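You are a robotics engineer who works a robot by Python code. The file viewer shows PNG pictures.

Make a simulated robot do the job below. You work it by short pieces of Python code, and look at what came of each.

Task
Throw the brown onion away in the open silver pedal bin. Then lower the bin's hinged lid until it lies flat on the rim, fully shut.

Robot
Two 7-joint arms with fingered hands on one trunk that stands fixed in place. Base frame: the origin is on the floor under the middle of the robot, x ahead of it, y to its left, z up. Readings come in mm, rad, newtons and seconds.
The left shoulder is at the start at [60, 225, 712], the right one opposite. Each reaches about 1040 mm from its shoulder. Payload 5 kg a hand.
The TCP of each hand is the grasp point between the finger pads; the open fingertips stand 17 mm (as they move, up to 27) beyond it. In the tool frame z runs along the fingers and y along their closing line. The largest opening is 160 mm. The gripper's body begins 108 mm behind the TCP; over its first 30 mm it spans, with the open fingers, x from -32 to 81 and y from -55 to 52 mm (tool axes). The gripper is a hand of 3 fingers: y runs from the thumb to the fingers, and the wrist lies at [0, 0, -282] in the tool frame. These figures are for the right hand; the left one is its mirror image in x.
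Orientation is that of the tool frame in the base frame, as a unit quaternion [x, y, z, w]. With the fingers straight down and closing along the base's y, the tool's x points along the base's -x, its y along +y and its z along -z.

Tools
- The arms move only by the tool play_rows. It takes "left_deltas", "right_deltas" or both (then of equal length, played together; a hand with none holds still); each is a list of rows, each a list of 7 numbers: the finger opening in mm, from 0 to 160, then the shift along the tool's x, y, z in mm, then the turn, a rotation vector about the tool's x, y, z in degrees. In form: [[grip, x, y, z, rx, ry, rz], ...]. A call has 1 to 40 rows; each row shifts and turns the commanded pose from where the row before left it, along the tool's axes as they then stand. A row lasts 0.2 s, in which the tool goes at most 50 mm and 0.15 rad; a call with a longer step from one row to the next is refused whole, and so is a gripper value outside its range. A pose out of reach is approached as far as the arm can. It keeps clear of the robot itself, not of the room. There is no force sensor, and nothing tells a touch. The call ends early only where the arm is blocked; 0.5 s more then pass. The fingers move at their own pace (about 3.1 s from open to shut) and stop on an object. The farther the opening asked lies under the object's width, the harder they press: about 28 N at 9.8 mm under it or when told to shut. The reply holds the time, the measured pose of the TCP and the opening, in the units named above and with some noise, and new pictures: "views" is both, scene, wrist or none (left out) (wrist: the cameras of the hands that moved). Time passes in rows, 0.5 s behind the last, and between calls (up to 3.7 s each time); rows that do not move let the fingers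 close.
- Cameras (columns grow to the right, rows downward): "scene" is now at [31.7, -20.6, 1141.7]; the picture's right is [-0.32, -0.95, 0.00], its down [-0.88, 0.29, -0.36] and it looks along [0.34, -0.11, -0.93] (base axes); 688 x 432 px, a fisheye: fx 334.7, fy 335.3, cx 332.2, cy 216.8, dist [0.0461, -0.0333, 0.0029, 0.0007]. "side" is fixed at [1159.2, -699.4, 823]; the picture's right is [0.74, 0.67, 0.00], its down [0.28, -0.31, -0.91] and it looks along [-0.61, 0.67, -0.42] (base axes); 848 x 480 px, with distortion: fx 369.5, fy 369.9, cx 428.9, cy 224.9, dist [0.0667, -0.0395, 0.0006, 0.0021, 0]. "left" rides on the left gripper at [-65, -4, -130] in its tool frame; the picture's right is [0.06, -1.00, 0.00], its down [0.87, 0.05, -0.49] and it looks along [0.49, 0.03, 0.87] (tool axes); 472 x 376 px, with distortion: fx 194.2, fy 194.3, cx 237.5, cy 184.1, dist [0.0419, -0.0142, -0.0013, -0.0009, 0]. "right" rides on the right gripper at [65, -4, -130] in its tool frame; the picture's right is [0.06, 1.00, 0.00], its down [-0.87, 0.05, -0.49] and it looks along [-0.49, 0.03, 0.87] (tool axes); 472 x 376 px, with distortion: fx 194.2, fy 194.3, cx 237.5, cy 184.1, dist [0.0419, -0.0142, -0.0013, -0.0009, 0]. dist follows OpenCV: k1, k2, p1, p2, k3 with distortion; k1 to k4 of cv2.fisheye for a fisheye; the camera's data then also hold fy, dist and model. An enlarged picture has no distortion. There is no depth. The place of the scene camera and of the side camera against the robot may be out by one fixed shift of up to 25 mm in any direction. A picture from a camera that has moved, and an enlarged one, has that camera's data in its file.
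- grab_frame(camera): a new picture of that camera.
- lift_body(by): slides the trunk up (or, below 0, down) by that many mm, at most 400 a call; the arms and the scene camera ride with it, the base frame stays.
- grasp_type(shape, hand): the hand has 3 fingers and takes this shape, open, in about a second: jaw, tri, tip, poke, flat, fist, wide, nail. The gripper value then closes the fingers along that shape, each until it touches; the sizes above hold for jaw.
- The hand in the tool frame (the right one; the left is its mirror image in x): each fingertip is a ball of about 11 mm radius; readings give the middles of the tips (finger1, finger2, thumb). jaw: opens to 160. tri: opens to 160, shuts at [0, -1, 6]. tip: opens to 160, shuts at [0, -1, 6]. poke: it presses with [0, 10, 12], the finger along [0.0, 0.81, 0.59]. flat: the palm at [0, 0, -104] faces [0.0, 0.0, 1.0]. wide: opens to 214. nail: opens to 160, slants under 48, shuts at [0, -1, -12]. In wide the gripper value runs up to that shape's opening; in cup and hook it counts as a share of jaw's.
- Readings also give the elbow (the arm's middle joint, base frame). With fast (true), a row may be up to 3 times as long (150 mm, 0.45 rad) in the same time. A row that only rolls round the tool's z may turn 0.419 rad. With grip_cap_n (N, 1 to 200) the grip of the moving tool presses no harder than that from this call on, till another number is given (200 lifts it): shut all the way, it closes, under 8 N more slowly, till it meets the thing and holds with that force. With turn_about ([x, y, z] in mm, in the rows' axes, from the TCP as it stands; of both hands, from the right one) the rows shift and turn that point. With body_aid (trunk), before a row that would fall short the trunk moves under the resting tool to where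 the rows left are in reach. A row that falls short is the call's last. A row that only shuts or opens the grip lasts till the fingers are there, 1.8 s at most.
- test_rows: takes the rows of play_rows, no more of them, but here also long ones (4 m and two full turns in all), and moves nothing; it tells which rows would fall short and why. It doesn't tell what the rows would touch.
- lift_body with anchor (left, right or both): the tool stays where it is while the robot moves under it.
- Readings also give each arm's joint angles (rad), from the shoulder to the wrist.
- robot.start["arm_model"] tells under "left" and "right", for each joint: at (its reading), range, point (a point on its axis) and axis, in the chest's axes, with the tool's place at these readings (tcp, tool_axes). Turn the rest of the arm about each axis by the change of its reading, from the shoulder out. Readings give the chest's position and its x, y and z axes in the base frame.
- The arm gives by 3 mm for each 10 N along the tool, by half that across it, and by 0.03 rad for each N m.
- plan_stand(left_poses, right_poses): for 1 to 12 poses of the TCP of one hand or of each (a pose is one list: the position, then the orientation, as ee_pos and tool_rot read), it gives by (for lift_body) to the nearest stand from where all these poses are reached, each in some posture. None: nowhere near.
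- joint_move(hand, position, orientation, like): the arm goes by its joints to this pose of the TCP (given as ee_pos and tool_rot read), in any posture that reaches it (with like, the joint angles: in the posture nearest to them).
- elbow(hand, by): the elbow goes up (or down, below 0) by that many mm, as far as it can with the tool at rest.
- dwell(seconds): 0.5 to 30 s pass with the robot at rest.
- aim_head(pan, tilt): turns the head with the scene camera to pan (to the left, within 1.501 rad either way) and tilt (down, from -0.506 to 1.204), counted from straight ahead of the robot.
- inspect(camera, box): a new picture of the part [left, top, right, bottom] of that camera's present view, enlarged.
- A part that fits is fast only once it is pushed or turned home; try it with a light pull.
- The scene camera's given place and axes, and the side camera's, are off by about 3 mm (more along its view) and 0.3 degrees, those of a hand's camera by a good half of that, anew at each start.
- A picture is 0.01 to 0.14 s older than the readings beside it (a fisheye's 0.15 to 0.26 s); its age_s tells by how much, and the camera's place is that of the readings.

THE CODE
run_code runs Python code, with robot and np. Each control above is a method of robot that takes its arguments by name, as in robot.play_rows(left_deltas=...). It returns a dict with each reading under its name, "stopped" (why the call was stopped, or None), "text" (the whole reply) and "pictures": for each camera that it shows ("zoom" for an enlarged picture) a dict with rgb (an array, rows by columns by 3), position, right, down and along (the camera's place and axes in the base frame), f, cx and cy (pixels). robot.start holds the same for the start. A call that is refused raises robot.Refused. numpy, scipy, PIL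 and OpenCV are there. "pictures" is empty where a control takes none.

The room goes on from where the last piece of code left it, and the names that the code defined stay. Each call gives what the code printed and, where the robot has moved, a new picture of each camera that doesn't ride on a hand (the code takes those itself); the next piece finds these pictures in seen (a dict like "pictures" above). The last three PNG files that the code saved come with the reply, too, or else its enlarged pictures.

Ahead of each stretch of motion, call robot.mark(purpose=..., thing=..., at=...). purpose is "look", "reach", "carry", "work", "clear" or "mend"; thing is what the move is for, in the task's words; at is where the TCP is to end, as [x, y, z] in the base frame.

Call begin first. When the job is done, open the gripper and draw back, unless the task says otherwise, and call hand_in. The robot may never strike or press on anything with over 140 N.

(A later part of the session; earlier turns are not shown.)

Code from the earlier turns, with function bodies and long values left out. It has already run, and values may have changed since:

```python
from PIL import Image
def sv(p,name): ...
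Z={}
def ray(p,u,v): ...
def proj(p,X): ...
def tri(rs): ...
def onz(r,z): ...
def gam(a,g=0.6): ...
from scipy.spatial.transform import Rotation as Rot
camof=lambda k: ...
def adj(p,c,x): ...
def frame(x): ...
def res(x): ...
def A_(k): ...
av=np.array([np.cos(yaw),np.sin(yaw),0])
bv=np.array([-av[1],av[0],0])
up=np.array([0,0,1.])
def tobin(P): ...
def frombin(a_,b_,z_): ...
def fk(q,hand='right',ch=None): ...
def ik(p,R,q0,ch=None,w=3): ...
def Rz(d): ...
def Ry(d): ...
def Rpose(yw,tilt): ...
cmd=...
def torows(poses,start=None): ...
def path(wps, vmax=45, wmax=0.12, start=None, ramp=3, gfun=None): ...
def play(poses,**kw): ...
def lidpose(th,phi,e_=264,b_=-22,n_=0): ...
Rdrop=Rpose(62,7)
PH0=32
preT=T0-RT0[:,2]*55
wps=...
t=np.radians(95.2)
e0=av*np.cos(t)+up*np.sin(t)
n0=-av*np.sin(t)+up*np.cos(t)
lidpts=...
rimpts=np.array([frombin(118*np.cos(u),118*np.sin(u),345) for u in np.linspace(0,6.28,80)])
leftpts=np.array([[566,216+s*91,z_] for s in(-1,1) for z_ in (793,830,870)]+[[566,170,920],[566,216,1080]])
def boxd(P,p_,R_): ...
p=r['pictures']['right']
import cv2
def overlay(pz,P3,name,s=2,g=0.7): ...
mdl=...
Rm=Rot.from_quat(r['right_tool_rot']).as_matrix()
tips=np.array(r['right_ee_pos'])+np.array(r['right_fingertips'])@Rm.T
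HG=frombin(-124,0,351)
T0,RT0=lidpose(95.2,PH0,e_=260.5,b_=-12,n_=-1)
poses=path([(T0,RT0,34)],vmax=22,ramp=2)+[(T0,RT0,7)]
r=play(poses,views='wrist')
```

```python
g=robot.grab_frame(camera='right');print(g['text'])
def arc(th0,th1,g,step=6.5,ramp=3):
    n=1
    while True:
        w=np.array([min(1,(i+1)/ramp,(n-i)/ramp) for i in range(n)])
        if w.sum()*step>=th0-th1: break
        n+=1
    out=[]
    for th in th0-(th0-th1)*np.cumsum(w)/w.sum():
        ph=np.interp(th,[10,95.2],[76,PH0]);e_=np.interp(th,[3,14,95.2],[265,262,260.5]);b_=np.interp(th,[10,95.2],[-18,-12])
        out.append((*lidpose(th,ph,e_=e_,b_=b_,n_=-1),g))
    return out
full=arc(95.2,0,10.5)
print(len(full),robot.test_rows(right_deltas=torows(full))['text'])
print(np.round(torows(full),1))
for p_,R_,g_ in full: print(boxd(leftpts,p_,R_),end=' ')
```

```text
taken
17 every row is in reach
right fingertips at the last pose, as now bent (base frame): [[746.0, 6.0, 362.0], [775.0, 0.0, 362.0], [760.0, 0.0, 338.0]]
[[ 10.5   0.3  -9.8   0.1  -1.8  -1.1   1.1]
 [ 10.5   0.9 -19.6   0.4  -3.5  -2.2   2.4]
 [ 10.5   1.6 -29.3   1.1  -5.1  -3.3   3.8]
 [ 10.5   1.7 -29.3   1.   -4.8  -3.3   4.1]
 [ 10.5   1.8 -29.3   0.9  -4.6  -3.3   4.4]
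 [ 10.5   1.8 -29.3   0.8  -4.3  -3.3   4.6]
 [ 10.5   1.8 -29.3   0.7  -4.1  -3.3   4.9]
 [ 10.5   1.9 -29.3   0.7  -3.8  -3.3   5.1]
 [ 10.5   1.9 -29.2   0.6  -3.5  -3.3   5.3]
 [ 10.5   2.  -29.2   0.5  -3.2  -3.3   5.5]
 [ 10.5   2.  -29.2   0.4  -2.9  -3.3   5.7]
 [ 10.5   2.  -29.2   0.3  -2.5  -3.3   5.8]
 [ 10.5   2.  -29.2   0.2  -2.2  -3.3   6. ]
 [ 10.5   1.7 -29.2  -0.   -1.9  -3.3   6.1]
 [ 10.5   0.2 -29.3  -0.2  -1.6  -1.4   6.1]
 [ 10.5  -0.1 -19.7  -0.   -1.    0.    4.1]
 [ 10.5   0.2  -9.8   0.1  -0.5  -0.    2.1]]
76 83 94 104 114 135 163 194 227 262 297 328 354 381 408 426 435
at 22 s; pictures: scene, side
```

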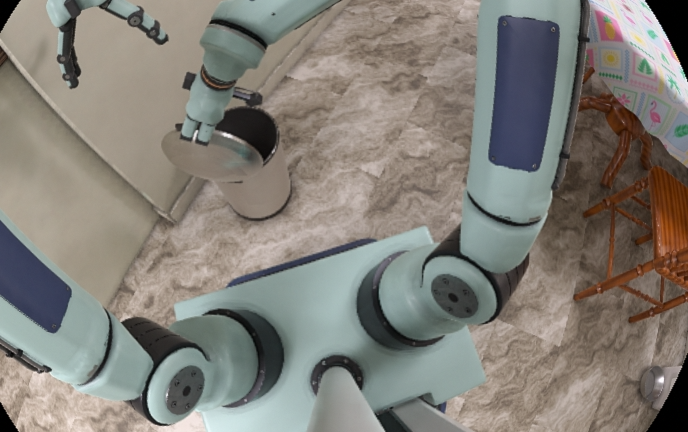

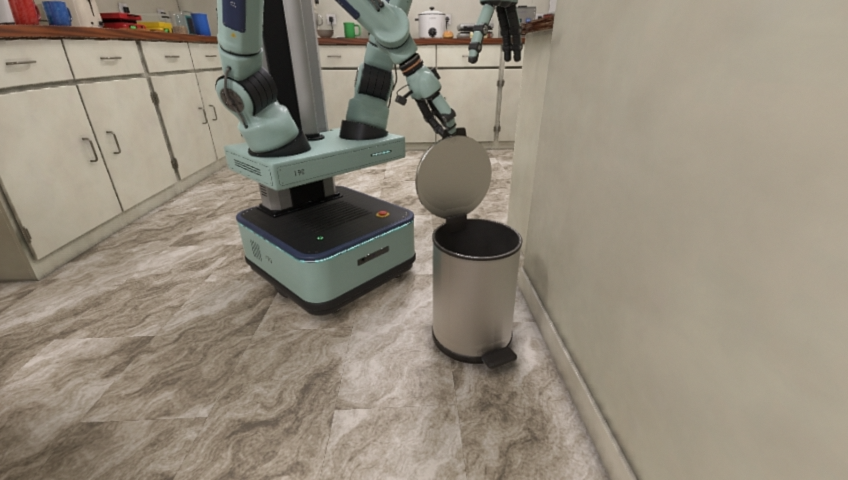

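```python
g=robot.inspect(camera='right',box=[177,110,297,206]);print({k:v for k,v in g.items() if k!='pictures'})
Image.fromarray(gam(g['pictures']['zoom']['rgb'])).resize((944,752),Image.LANCZOS).save('z.png')
```

```text
{'stopped': None, 'text': '3.94 times; it has an f, cx and cy of its own', '3.94 times; it has an f, cx and cy of its own': ''}
at 22 s; pictures: z.png
```

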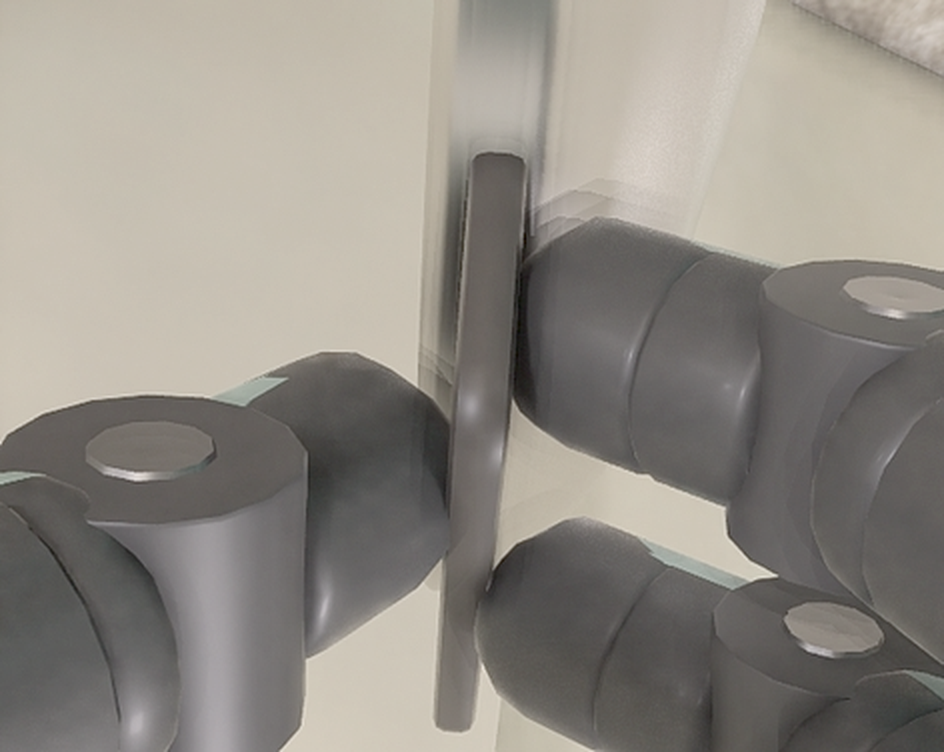

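```python
poses=arc(95.2,11,11,step=6)
robot.mark(purpose='work',thing="bin's hinged lid",at=[float(v) for v in full[-1][0]])
r=play(poses,views='wrist',grip_cap_n=8)
Z['rEnd']=robot.inspect(camera='right',box=[157,90,337,234])['pictures']['zoom']
Image.fromarray(gam(Z['rEnd']['rgb'])).resize((944,752),Image.LANCZOS).save('z.png')
Z['sideEnd']=robot.inspect(camera='side',box=[425,200,555,290])['pictures']['zoom'];sv(Z['sideEnd'],'s.png')
Z['lEnd']=robot.inspect(camera='left',box=[220,0,380,128])['pictures']['zoom']
Image.fromarray(gam(Z['lEnd']['rgb'])).resize((944,752),Image.LANCZOS).save('t.png')
```

```text
stopped None t 26.2 pos [752.3, -0.3, 400.8] err [-0.3 -0.9  0.3] rot err [ 0.41 -0.19  0.17] grip 10.6
[[14.9, 14.1, 6.4], [-15.3, 14.3, 6.3], [-0.3, -16.7, 5.7]] [0.597, 1.724, 0.969, 0.892, -0.178, 1.183, -2.578] [403.1, -380.4, 569.0] [0.1, -0.4, 711.7]
at 26 s; pictures: scene, side, z.png, s.png, t.png
```

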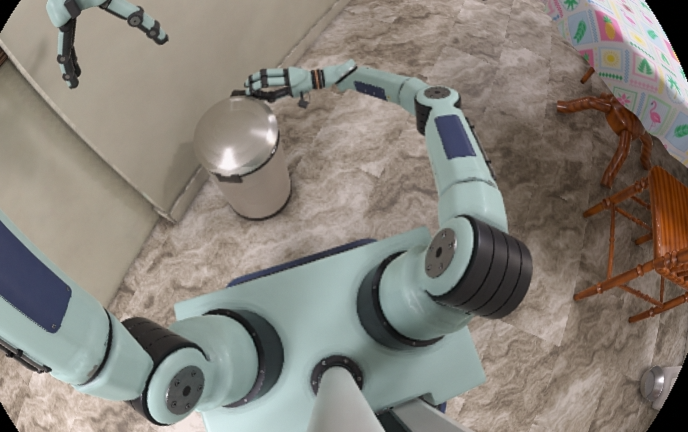

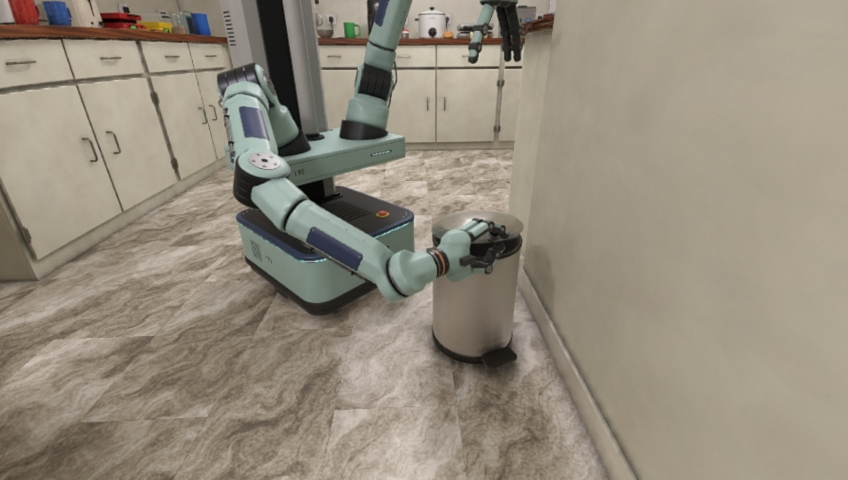

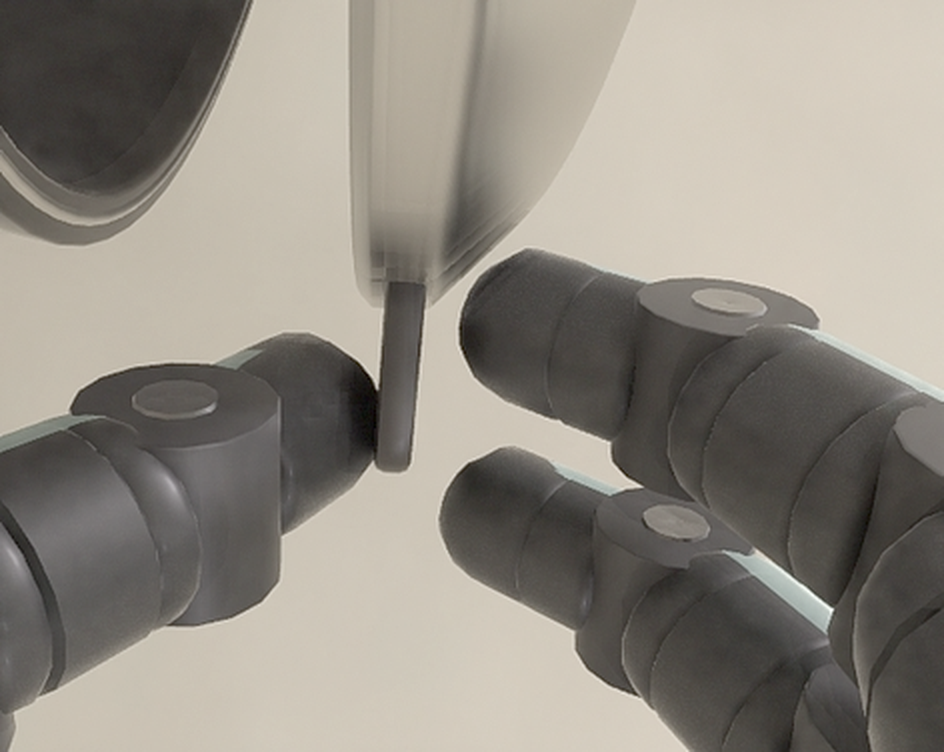

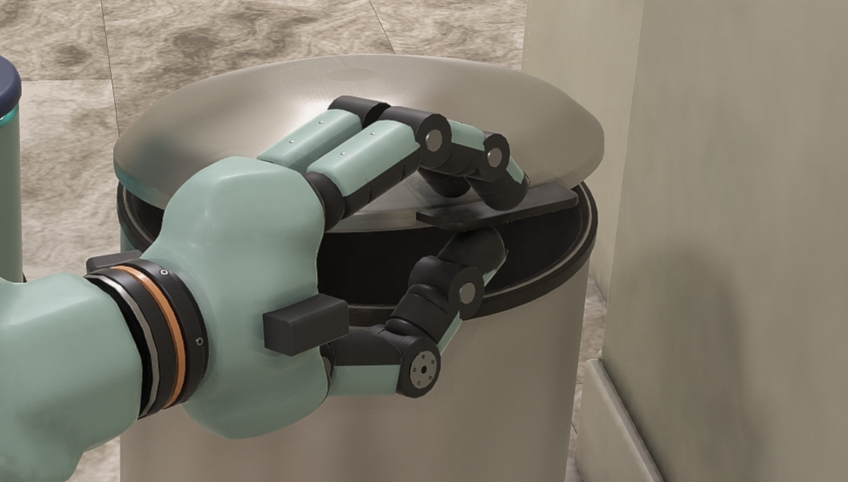

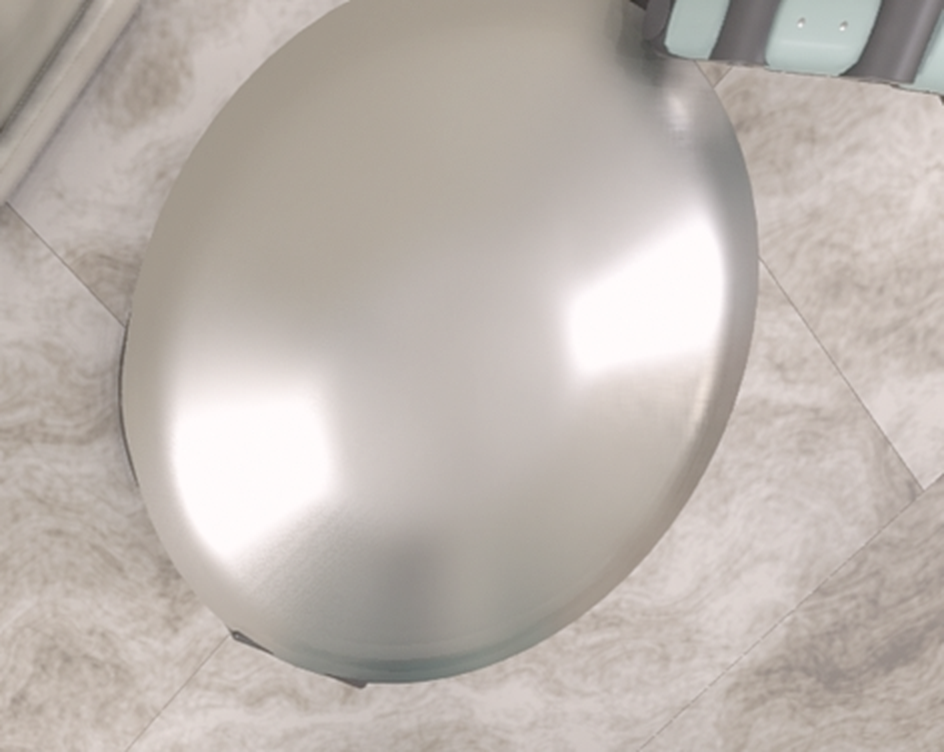

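```python
mdl=np.array([frombin(124.6*np.cos(u),124.6*np.sin(u),344.6) for u in np.linspace(-0.9,0.9,40)])
Rm=Rot.from_quat(r['right_tool_rot']).as_matrix();tips=np.array(r['right_ee_pos'])+np.array(r['right_fingertips'])@Rm.T
print(tobin(tips).round(1))
overlay(Z['rEnd'],np.vstack([mdl,tips]),'z.png')
overlay(A_('sideEnd'),np.vstack([mdl,tips]),'s.png',s=1)
pe,Re=lidpose(-0.3,76,e_=264,b_=-19,n_=-1)
tt=tobin(pe+np.array(r['right_fingertips'])@Re.T);print(tt.round(1),np.hypot(tt[:,0],tt[:,1]))
```

```text
[[117.3 -22.3 411.6]
 [146.  -14.8 417.4]
 [137.8 -18.9 384.2]]
[[125.5 -22.2 362.8]
 [154.8 -15.  362.8]
 [140.3 -19.2 331.9]] [127.46208834 155.56435451 141.5778403 ]
at 26 s; pictures: z.png, s.png
```

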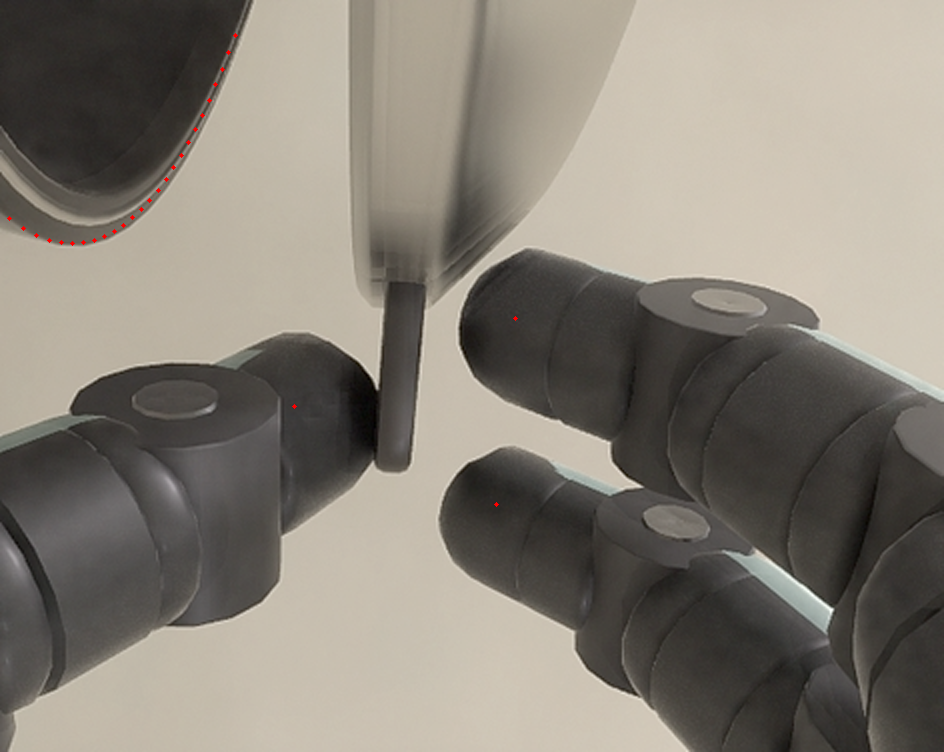

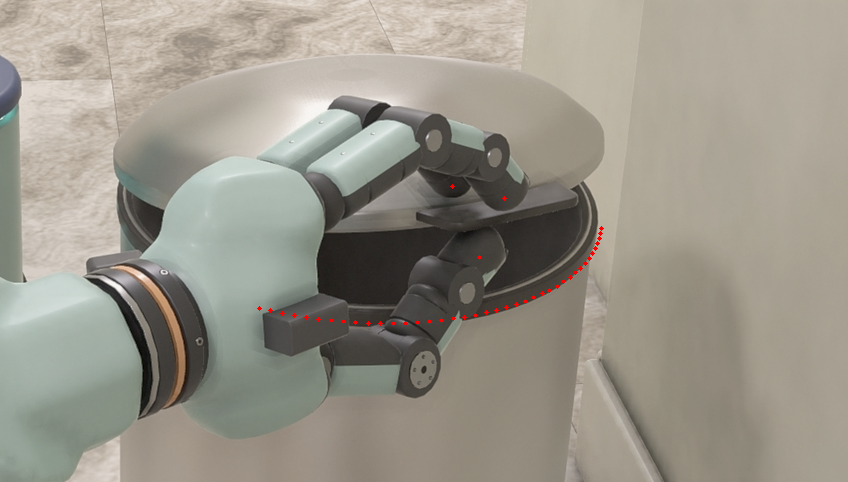

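```python
poses=[(*lidpose(th,76,e_=np.interp(th,[2,11],[263.5,262.8]),b_=-18,n_=-1),11) for th in [9.3,6.7,4.2,2.3,0.9,-0.3]]
robot.mark(purpose='work',thing="bin's hinged lid",at=[float(v) for v in poses[-1][0]])
r=play(poses,views='wrist')
Z['rEnd']=robot.inspect(camera='right',box=[177,100,297,196])['pictures']['zoom']
Image.fromarray(gam(Z['rEnd']['rgb'])).resize((944,752),Image.LANCZOS).save('z.png')
Z['sideEnd']=robot.inspect(camera='side',box=[425,205,555,295])['pictures']['zoom'];sv(Z['sideEnd'],'s.png')
p=r['pictures']['right']
Image.fromarray(gam(p['rgb'],0.8)).resize((944,752),Image.LANCZOS).save('w.png')
```

```text
stopped None t 27.9 pos [758.0, -3.0, 349.4] err [ 0.6 -1.4  0.8] rot err [-0.01  0.04  0.36] grip 11.5
[[15.1, 16.3, 5.5], [-15.1, 15.5, 5.5], [0.6, -15.5, 3.3]] [0.492, 1.871, 0.93, 0.545, -0.194, 1.445, -2.55] [407.5, -316.6, 528.7] [0.1, -0.4, 711.7]
at 28 s; pictures: scene, side, z.png, s.png, w.png
```

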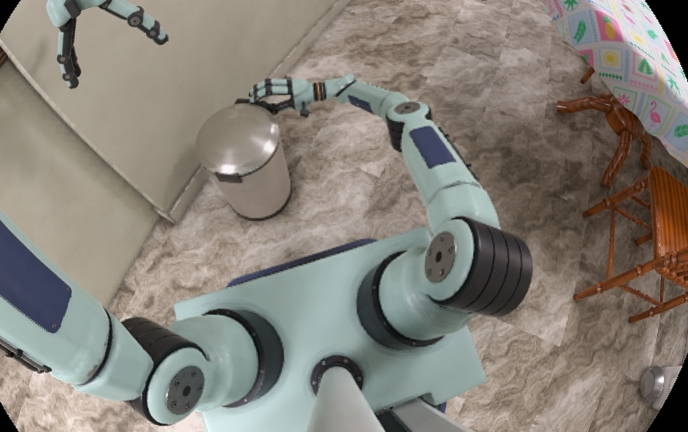

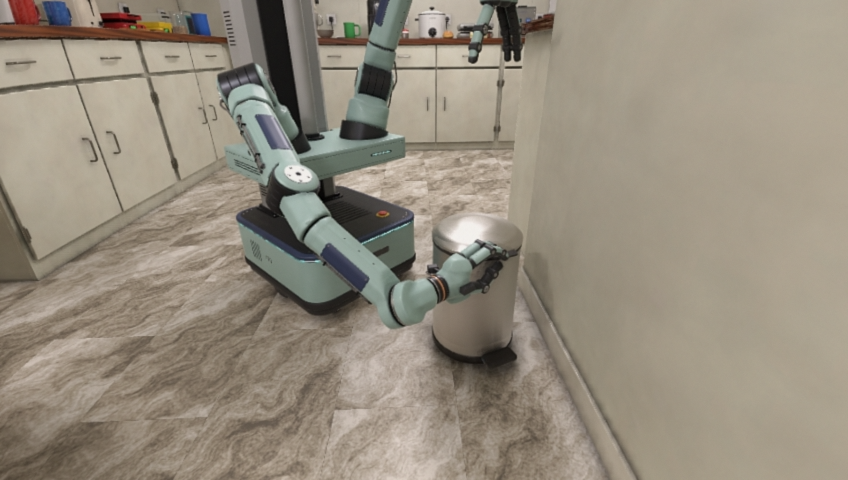

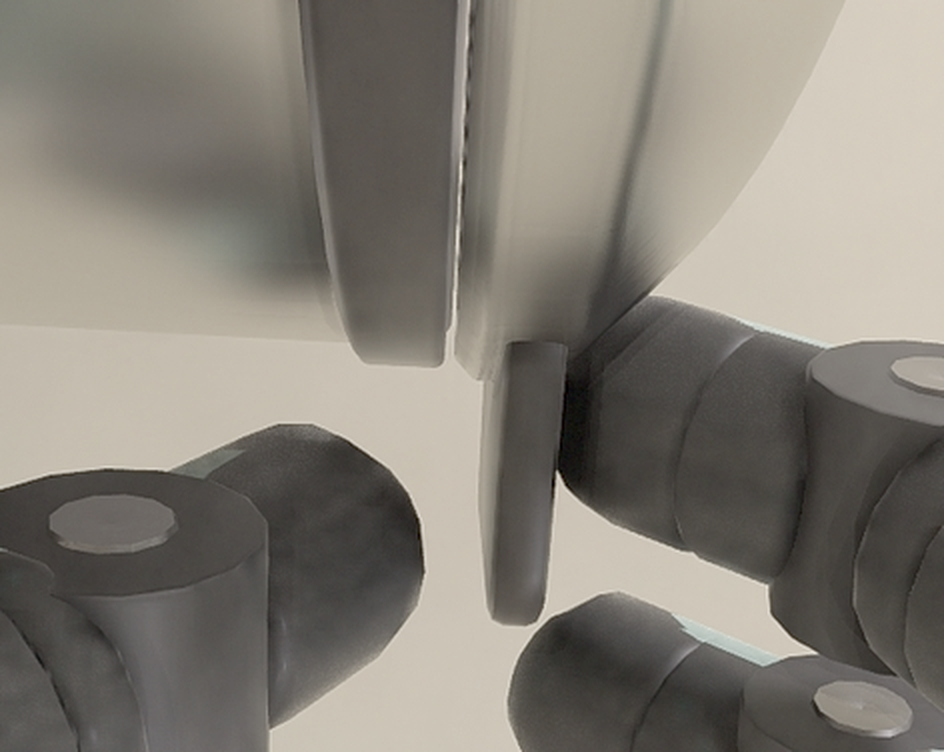

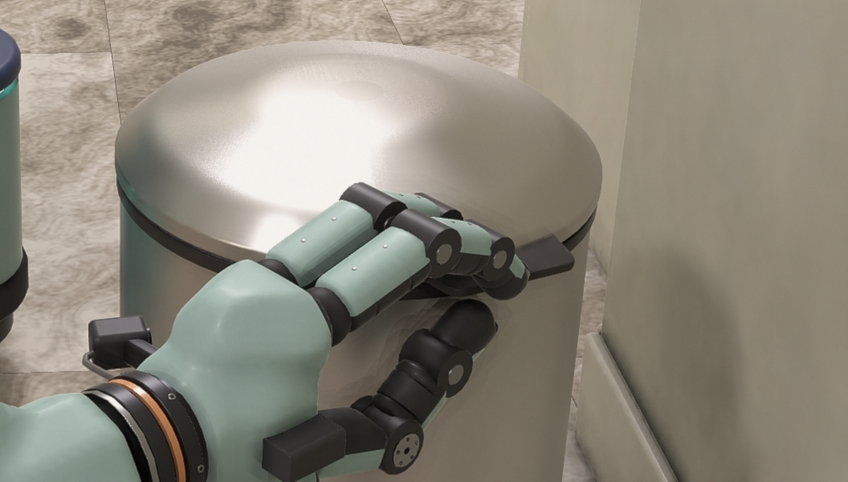

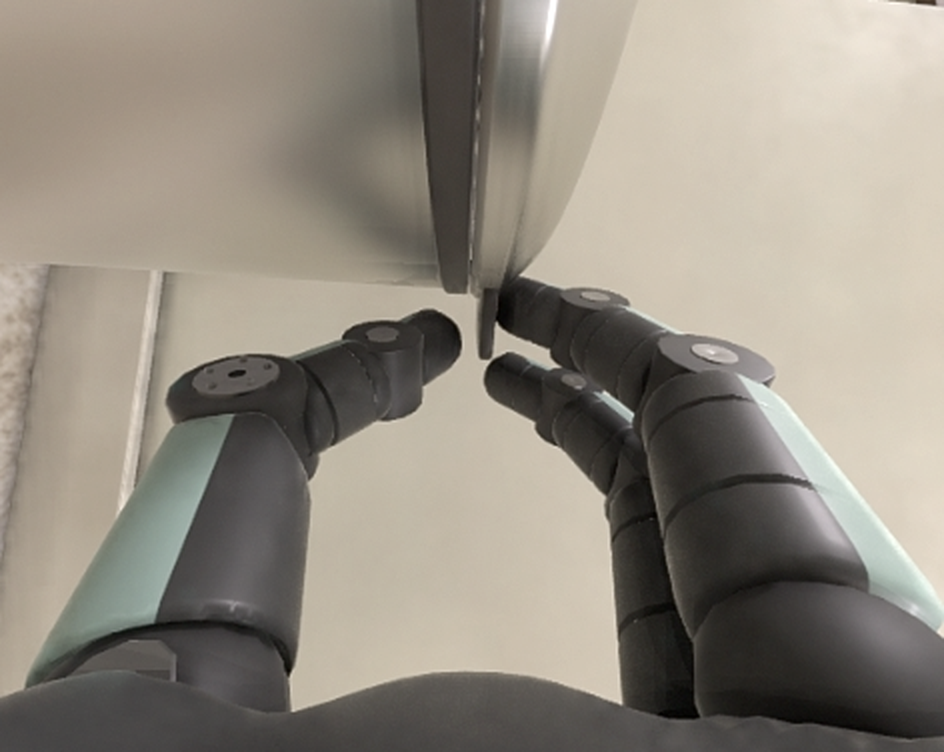

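```python
p0,R0=cmd['p'].copy(),cmd['R'].copy()
E=p0-bv*170+up*80-av*15
poses=[(p0+up*1,R0,40)]+path([(p0-bv*70+av*6+up*4,R0,70),(E,R0,110)],vmax=38,start={'p':p0+up*1,'R':R0,'g':40})
tr=robot.test_rows(right_deltas=torows(poses))['text'];print(tr)
if tr.startswith('every row'):
    robot.mark(purpose='clear',thing="bin's hinged lid",at=[float(v) for v in E])
    r=play(poses,views='wrist')
    Z['sideEnd']=robot.inspect(camera='side',box=[380,195,600,380])['pictures']['zoom'];sv(Z['sideEnd'],'s.png')
    mdl=np.array([frombin(124.6*np.cos(u),124.6*np.sin(u),344.6) for u in np.linspace(-2.2,0.9,40)])
    Z['sideE2']=robot.inspect(camera='side',box=[415,205,545,280])['pictures']['zoom'];overlay(A_('sideE2'),mdl,'z.png',s=1)
    p=r['pictures']['right']
    Image.fromarray(gam(p['rgb'],0.8)).resize((944,752),Image.LANCZOS).save('w.png')
```

```text
every row is in reach
right fingertips at the last pose, as now bent (base frame): [[663.0, -144.0, 444.0], [692.0, -149.0, 443.0], [677.0, -148.0, 412.0]]
stopped None t 30.3 pos [675.2, -152.4, 429.2] err [ 0.1 -1.3  0.6] rot err [ 0.14 -0.13  0.04] grip 74.2
[[14.9, 47.1, 7.5], [-15.1, 47.7, 6.3], [-1.0, -48.8, 5.4]] [0.927, 1.532, 0.908, 1.204, -0.155, 1.295, -2.498] [325.2, -507.0, 597.8] [0.1, -0.5, 711.7]
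at 31 s; pictures: scene, side, s.png, z.png, w.png
```

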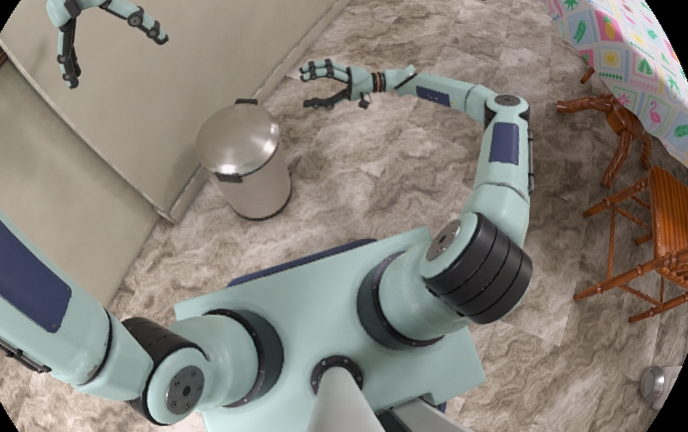

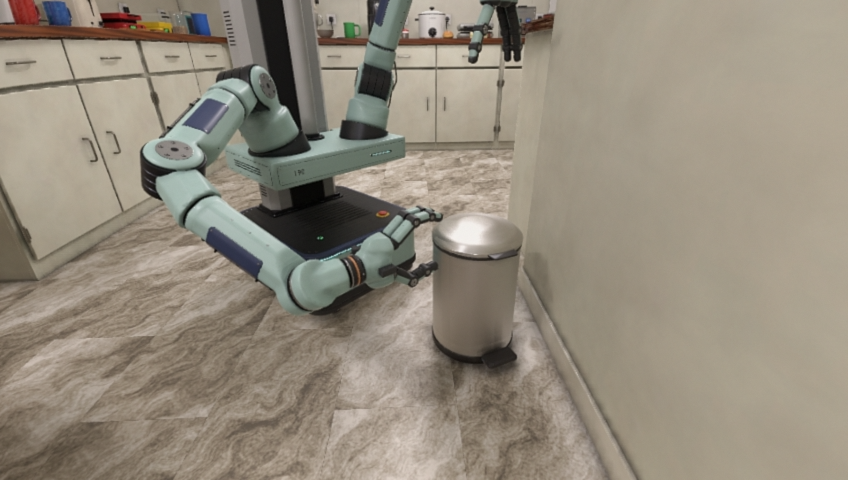

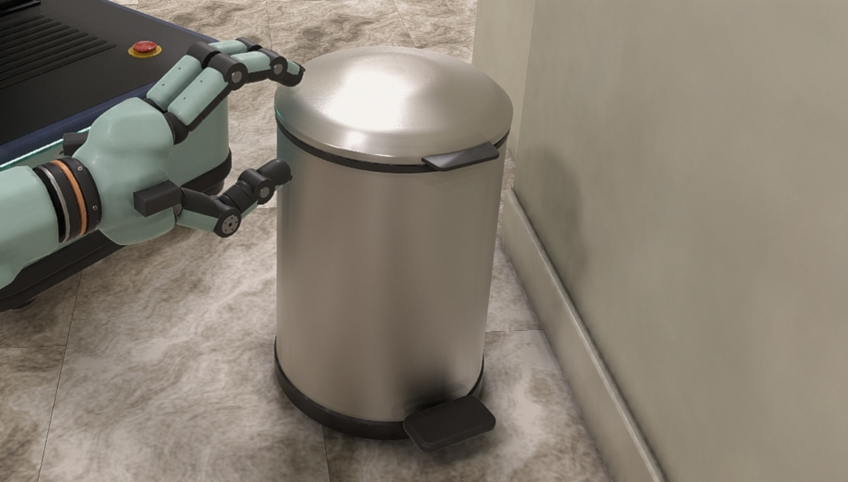

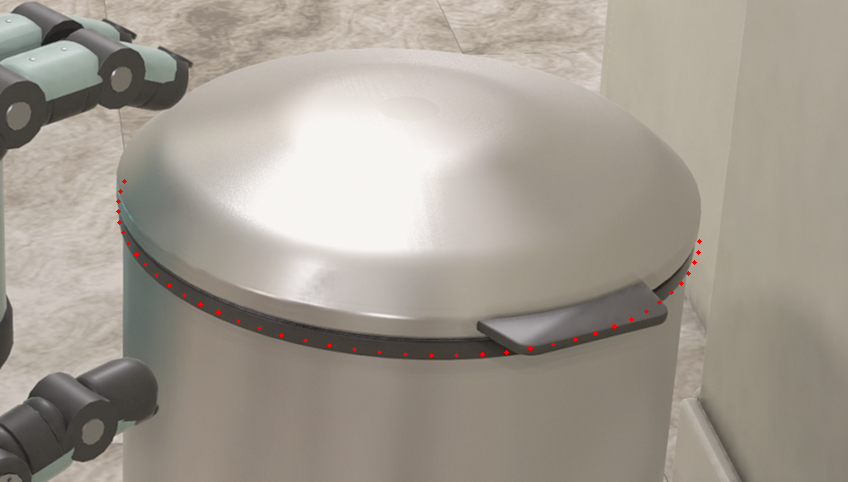

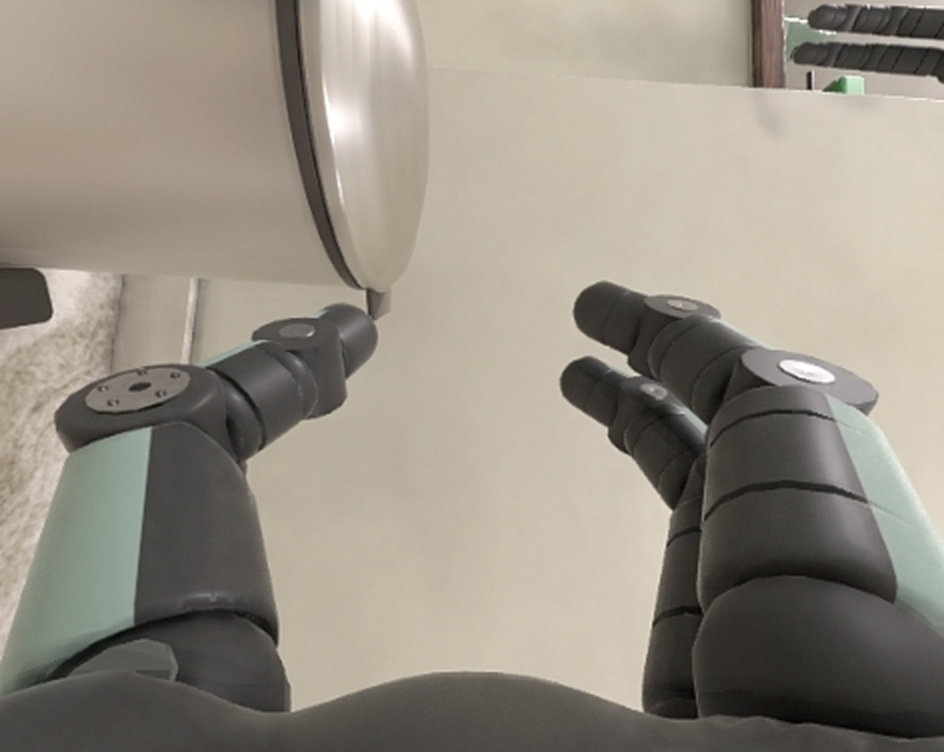

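Request:
hand_in()

```text
Handed in.
```

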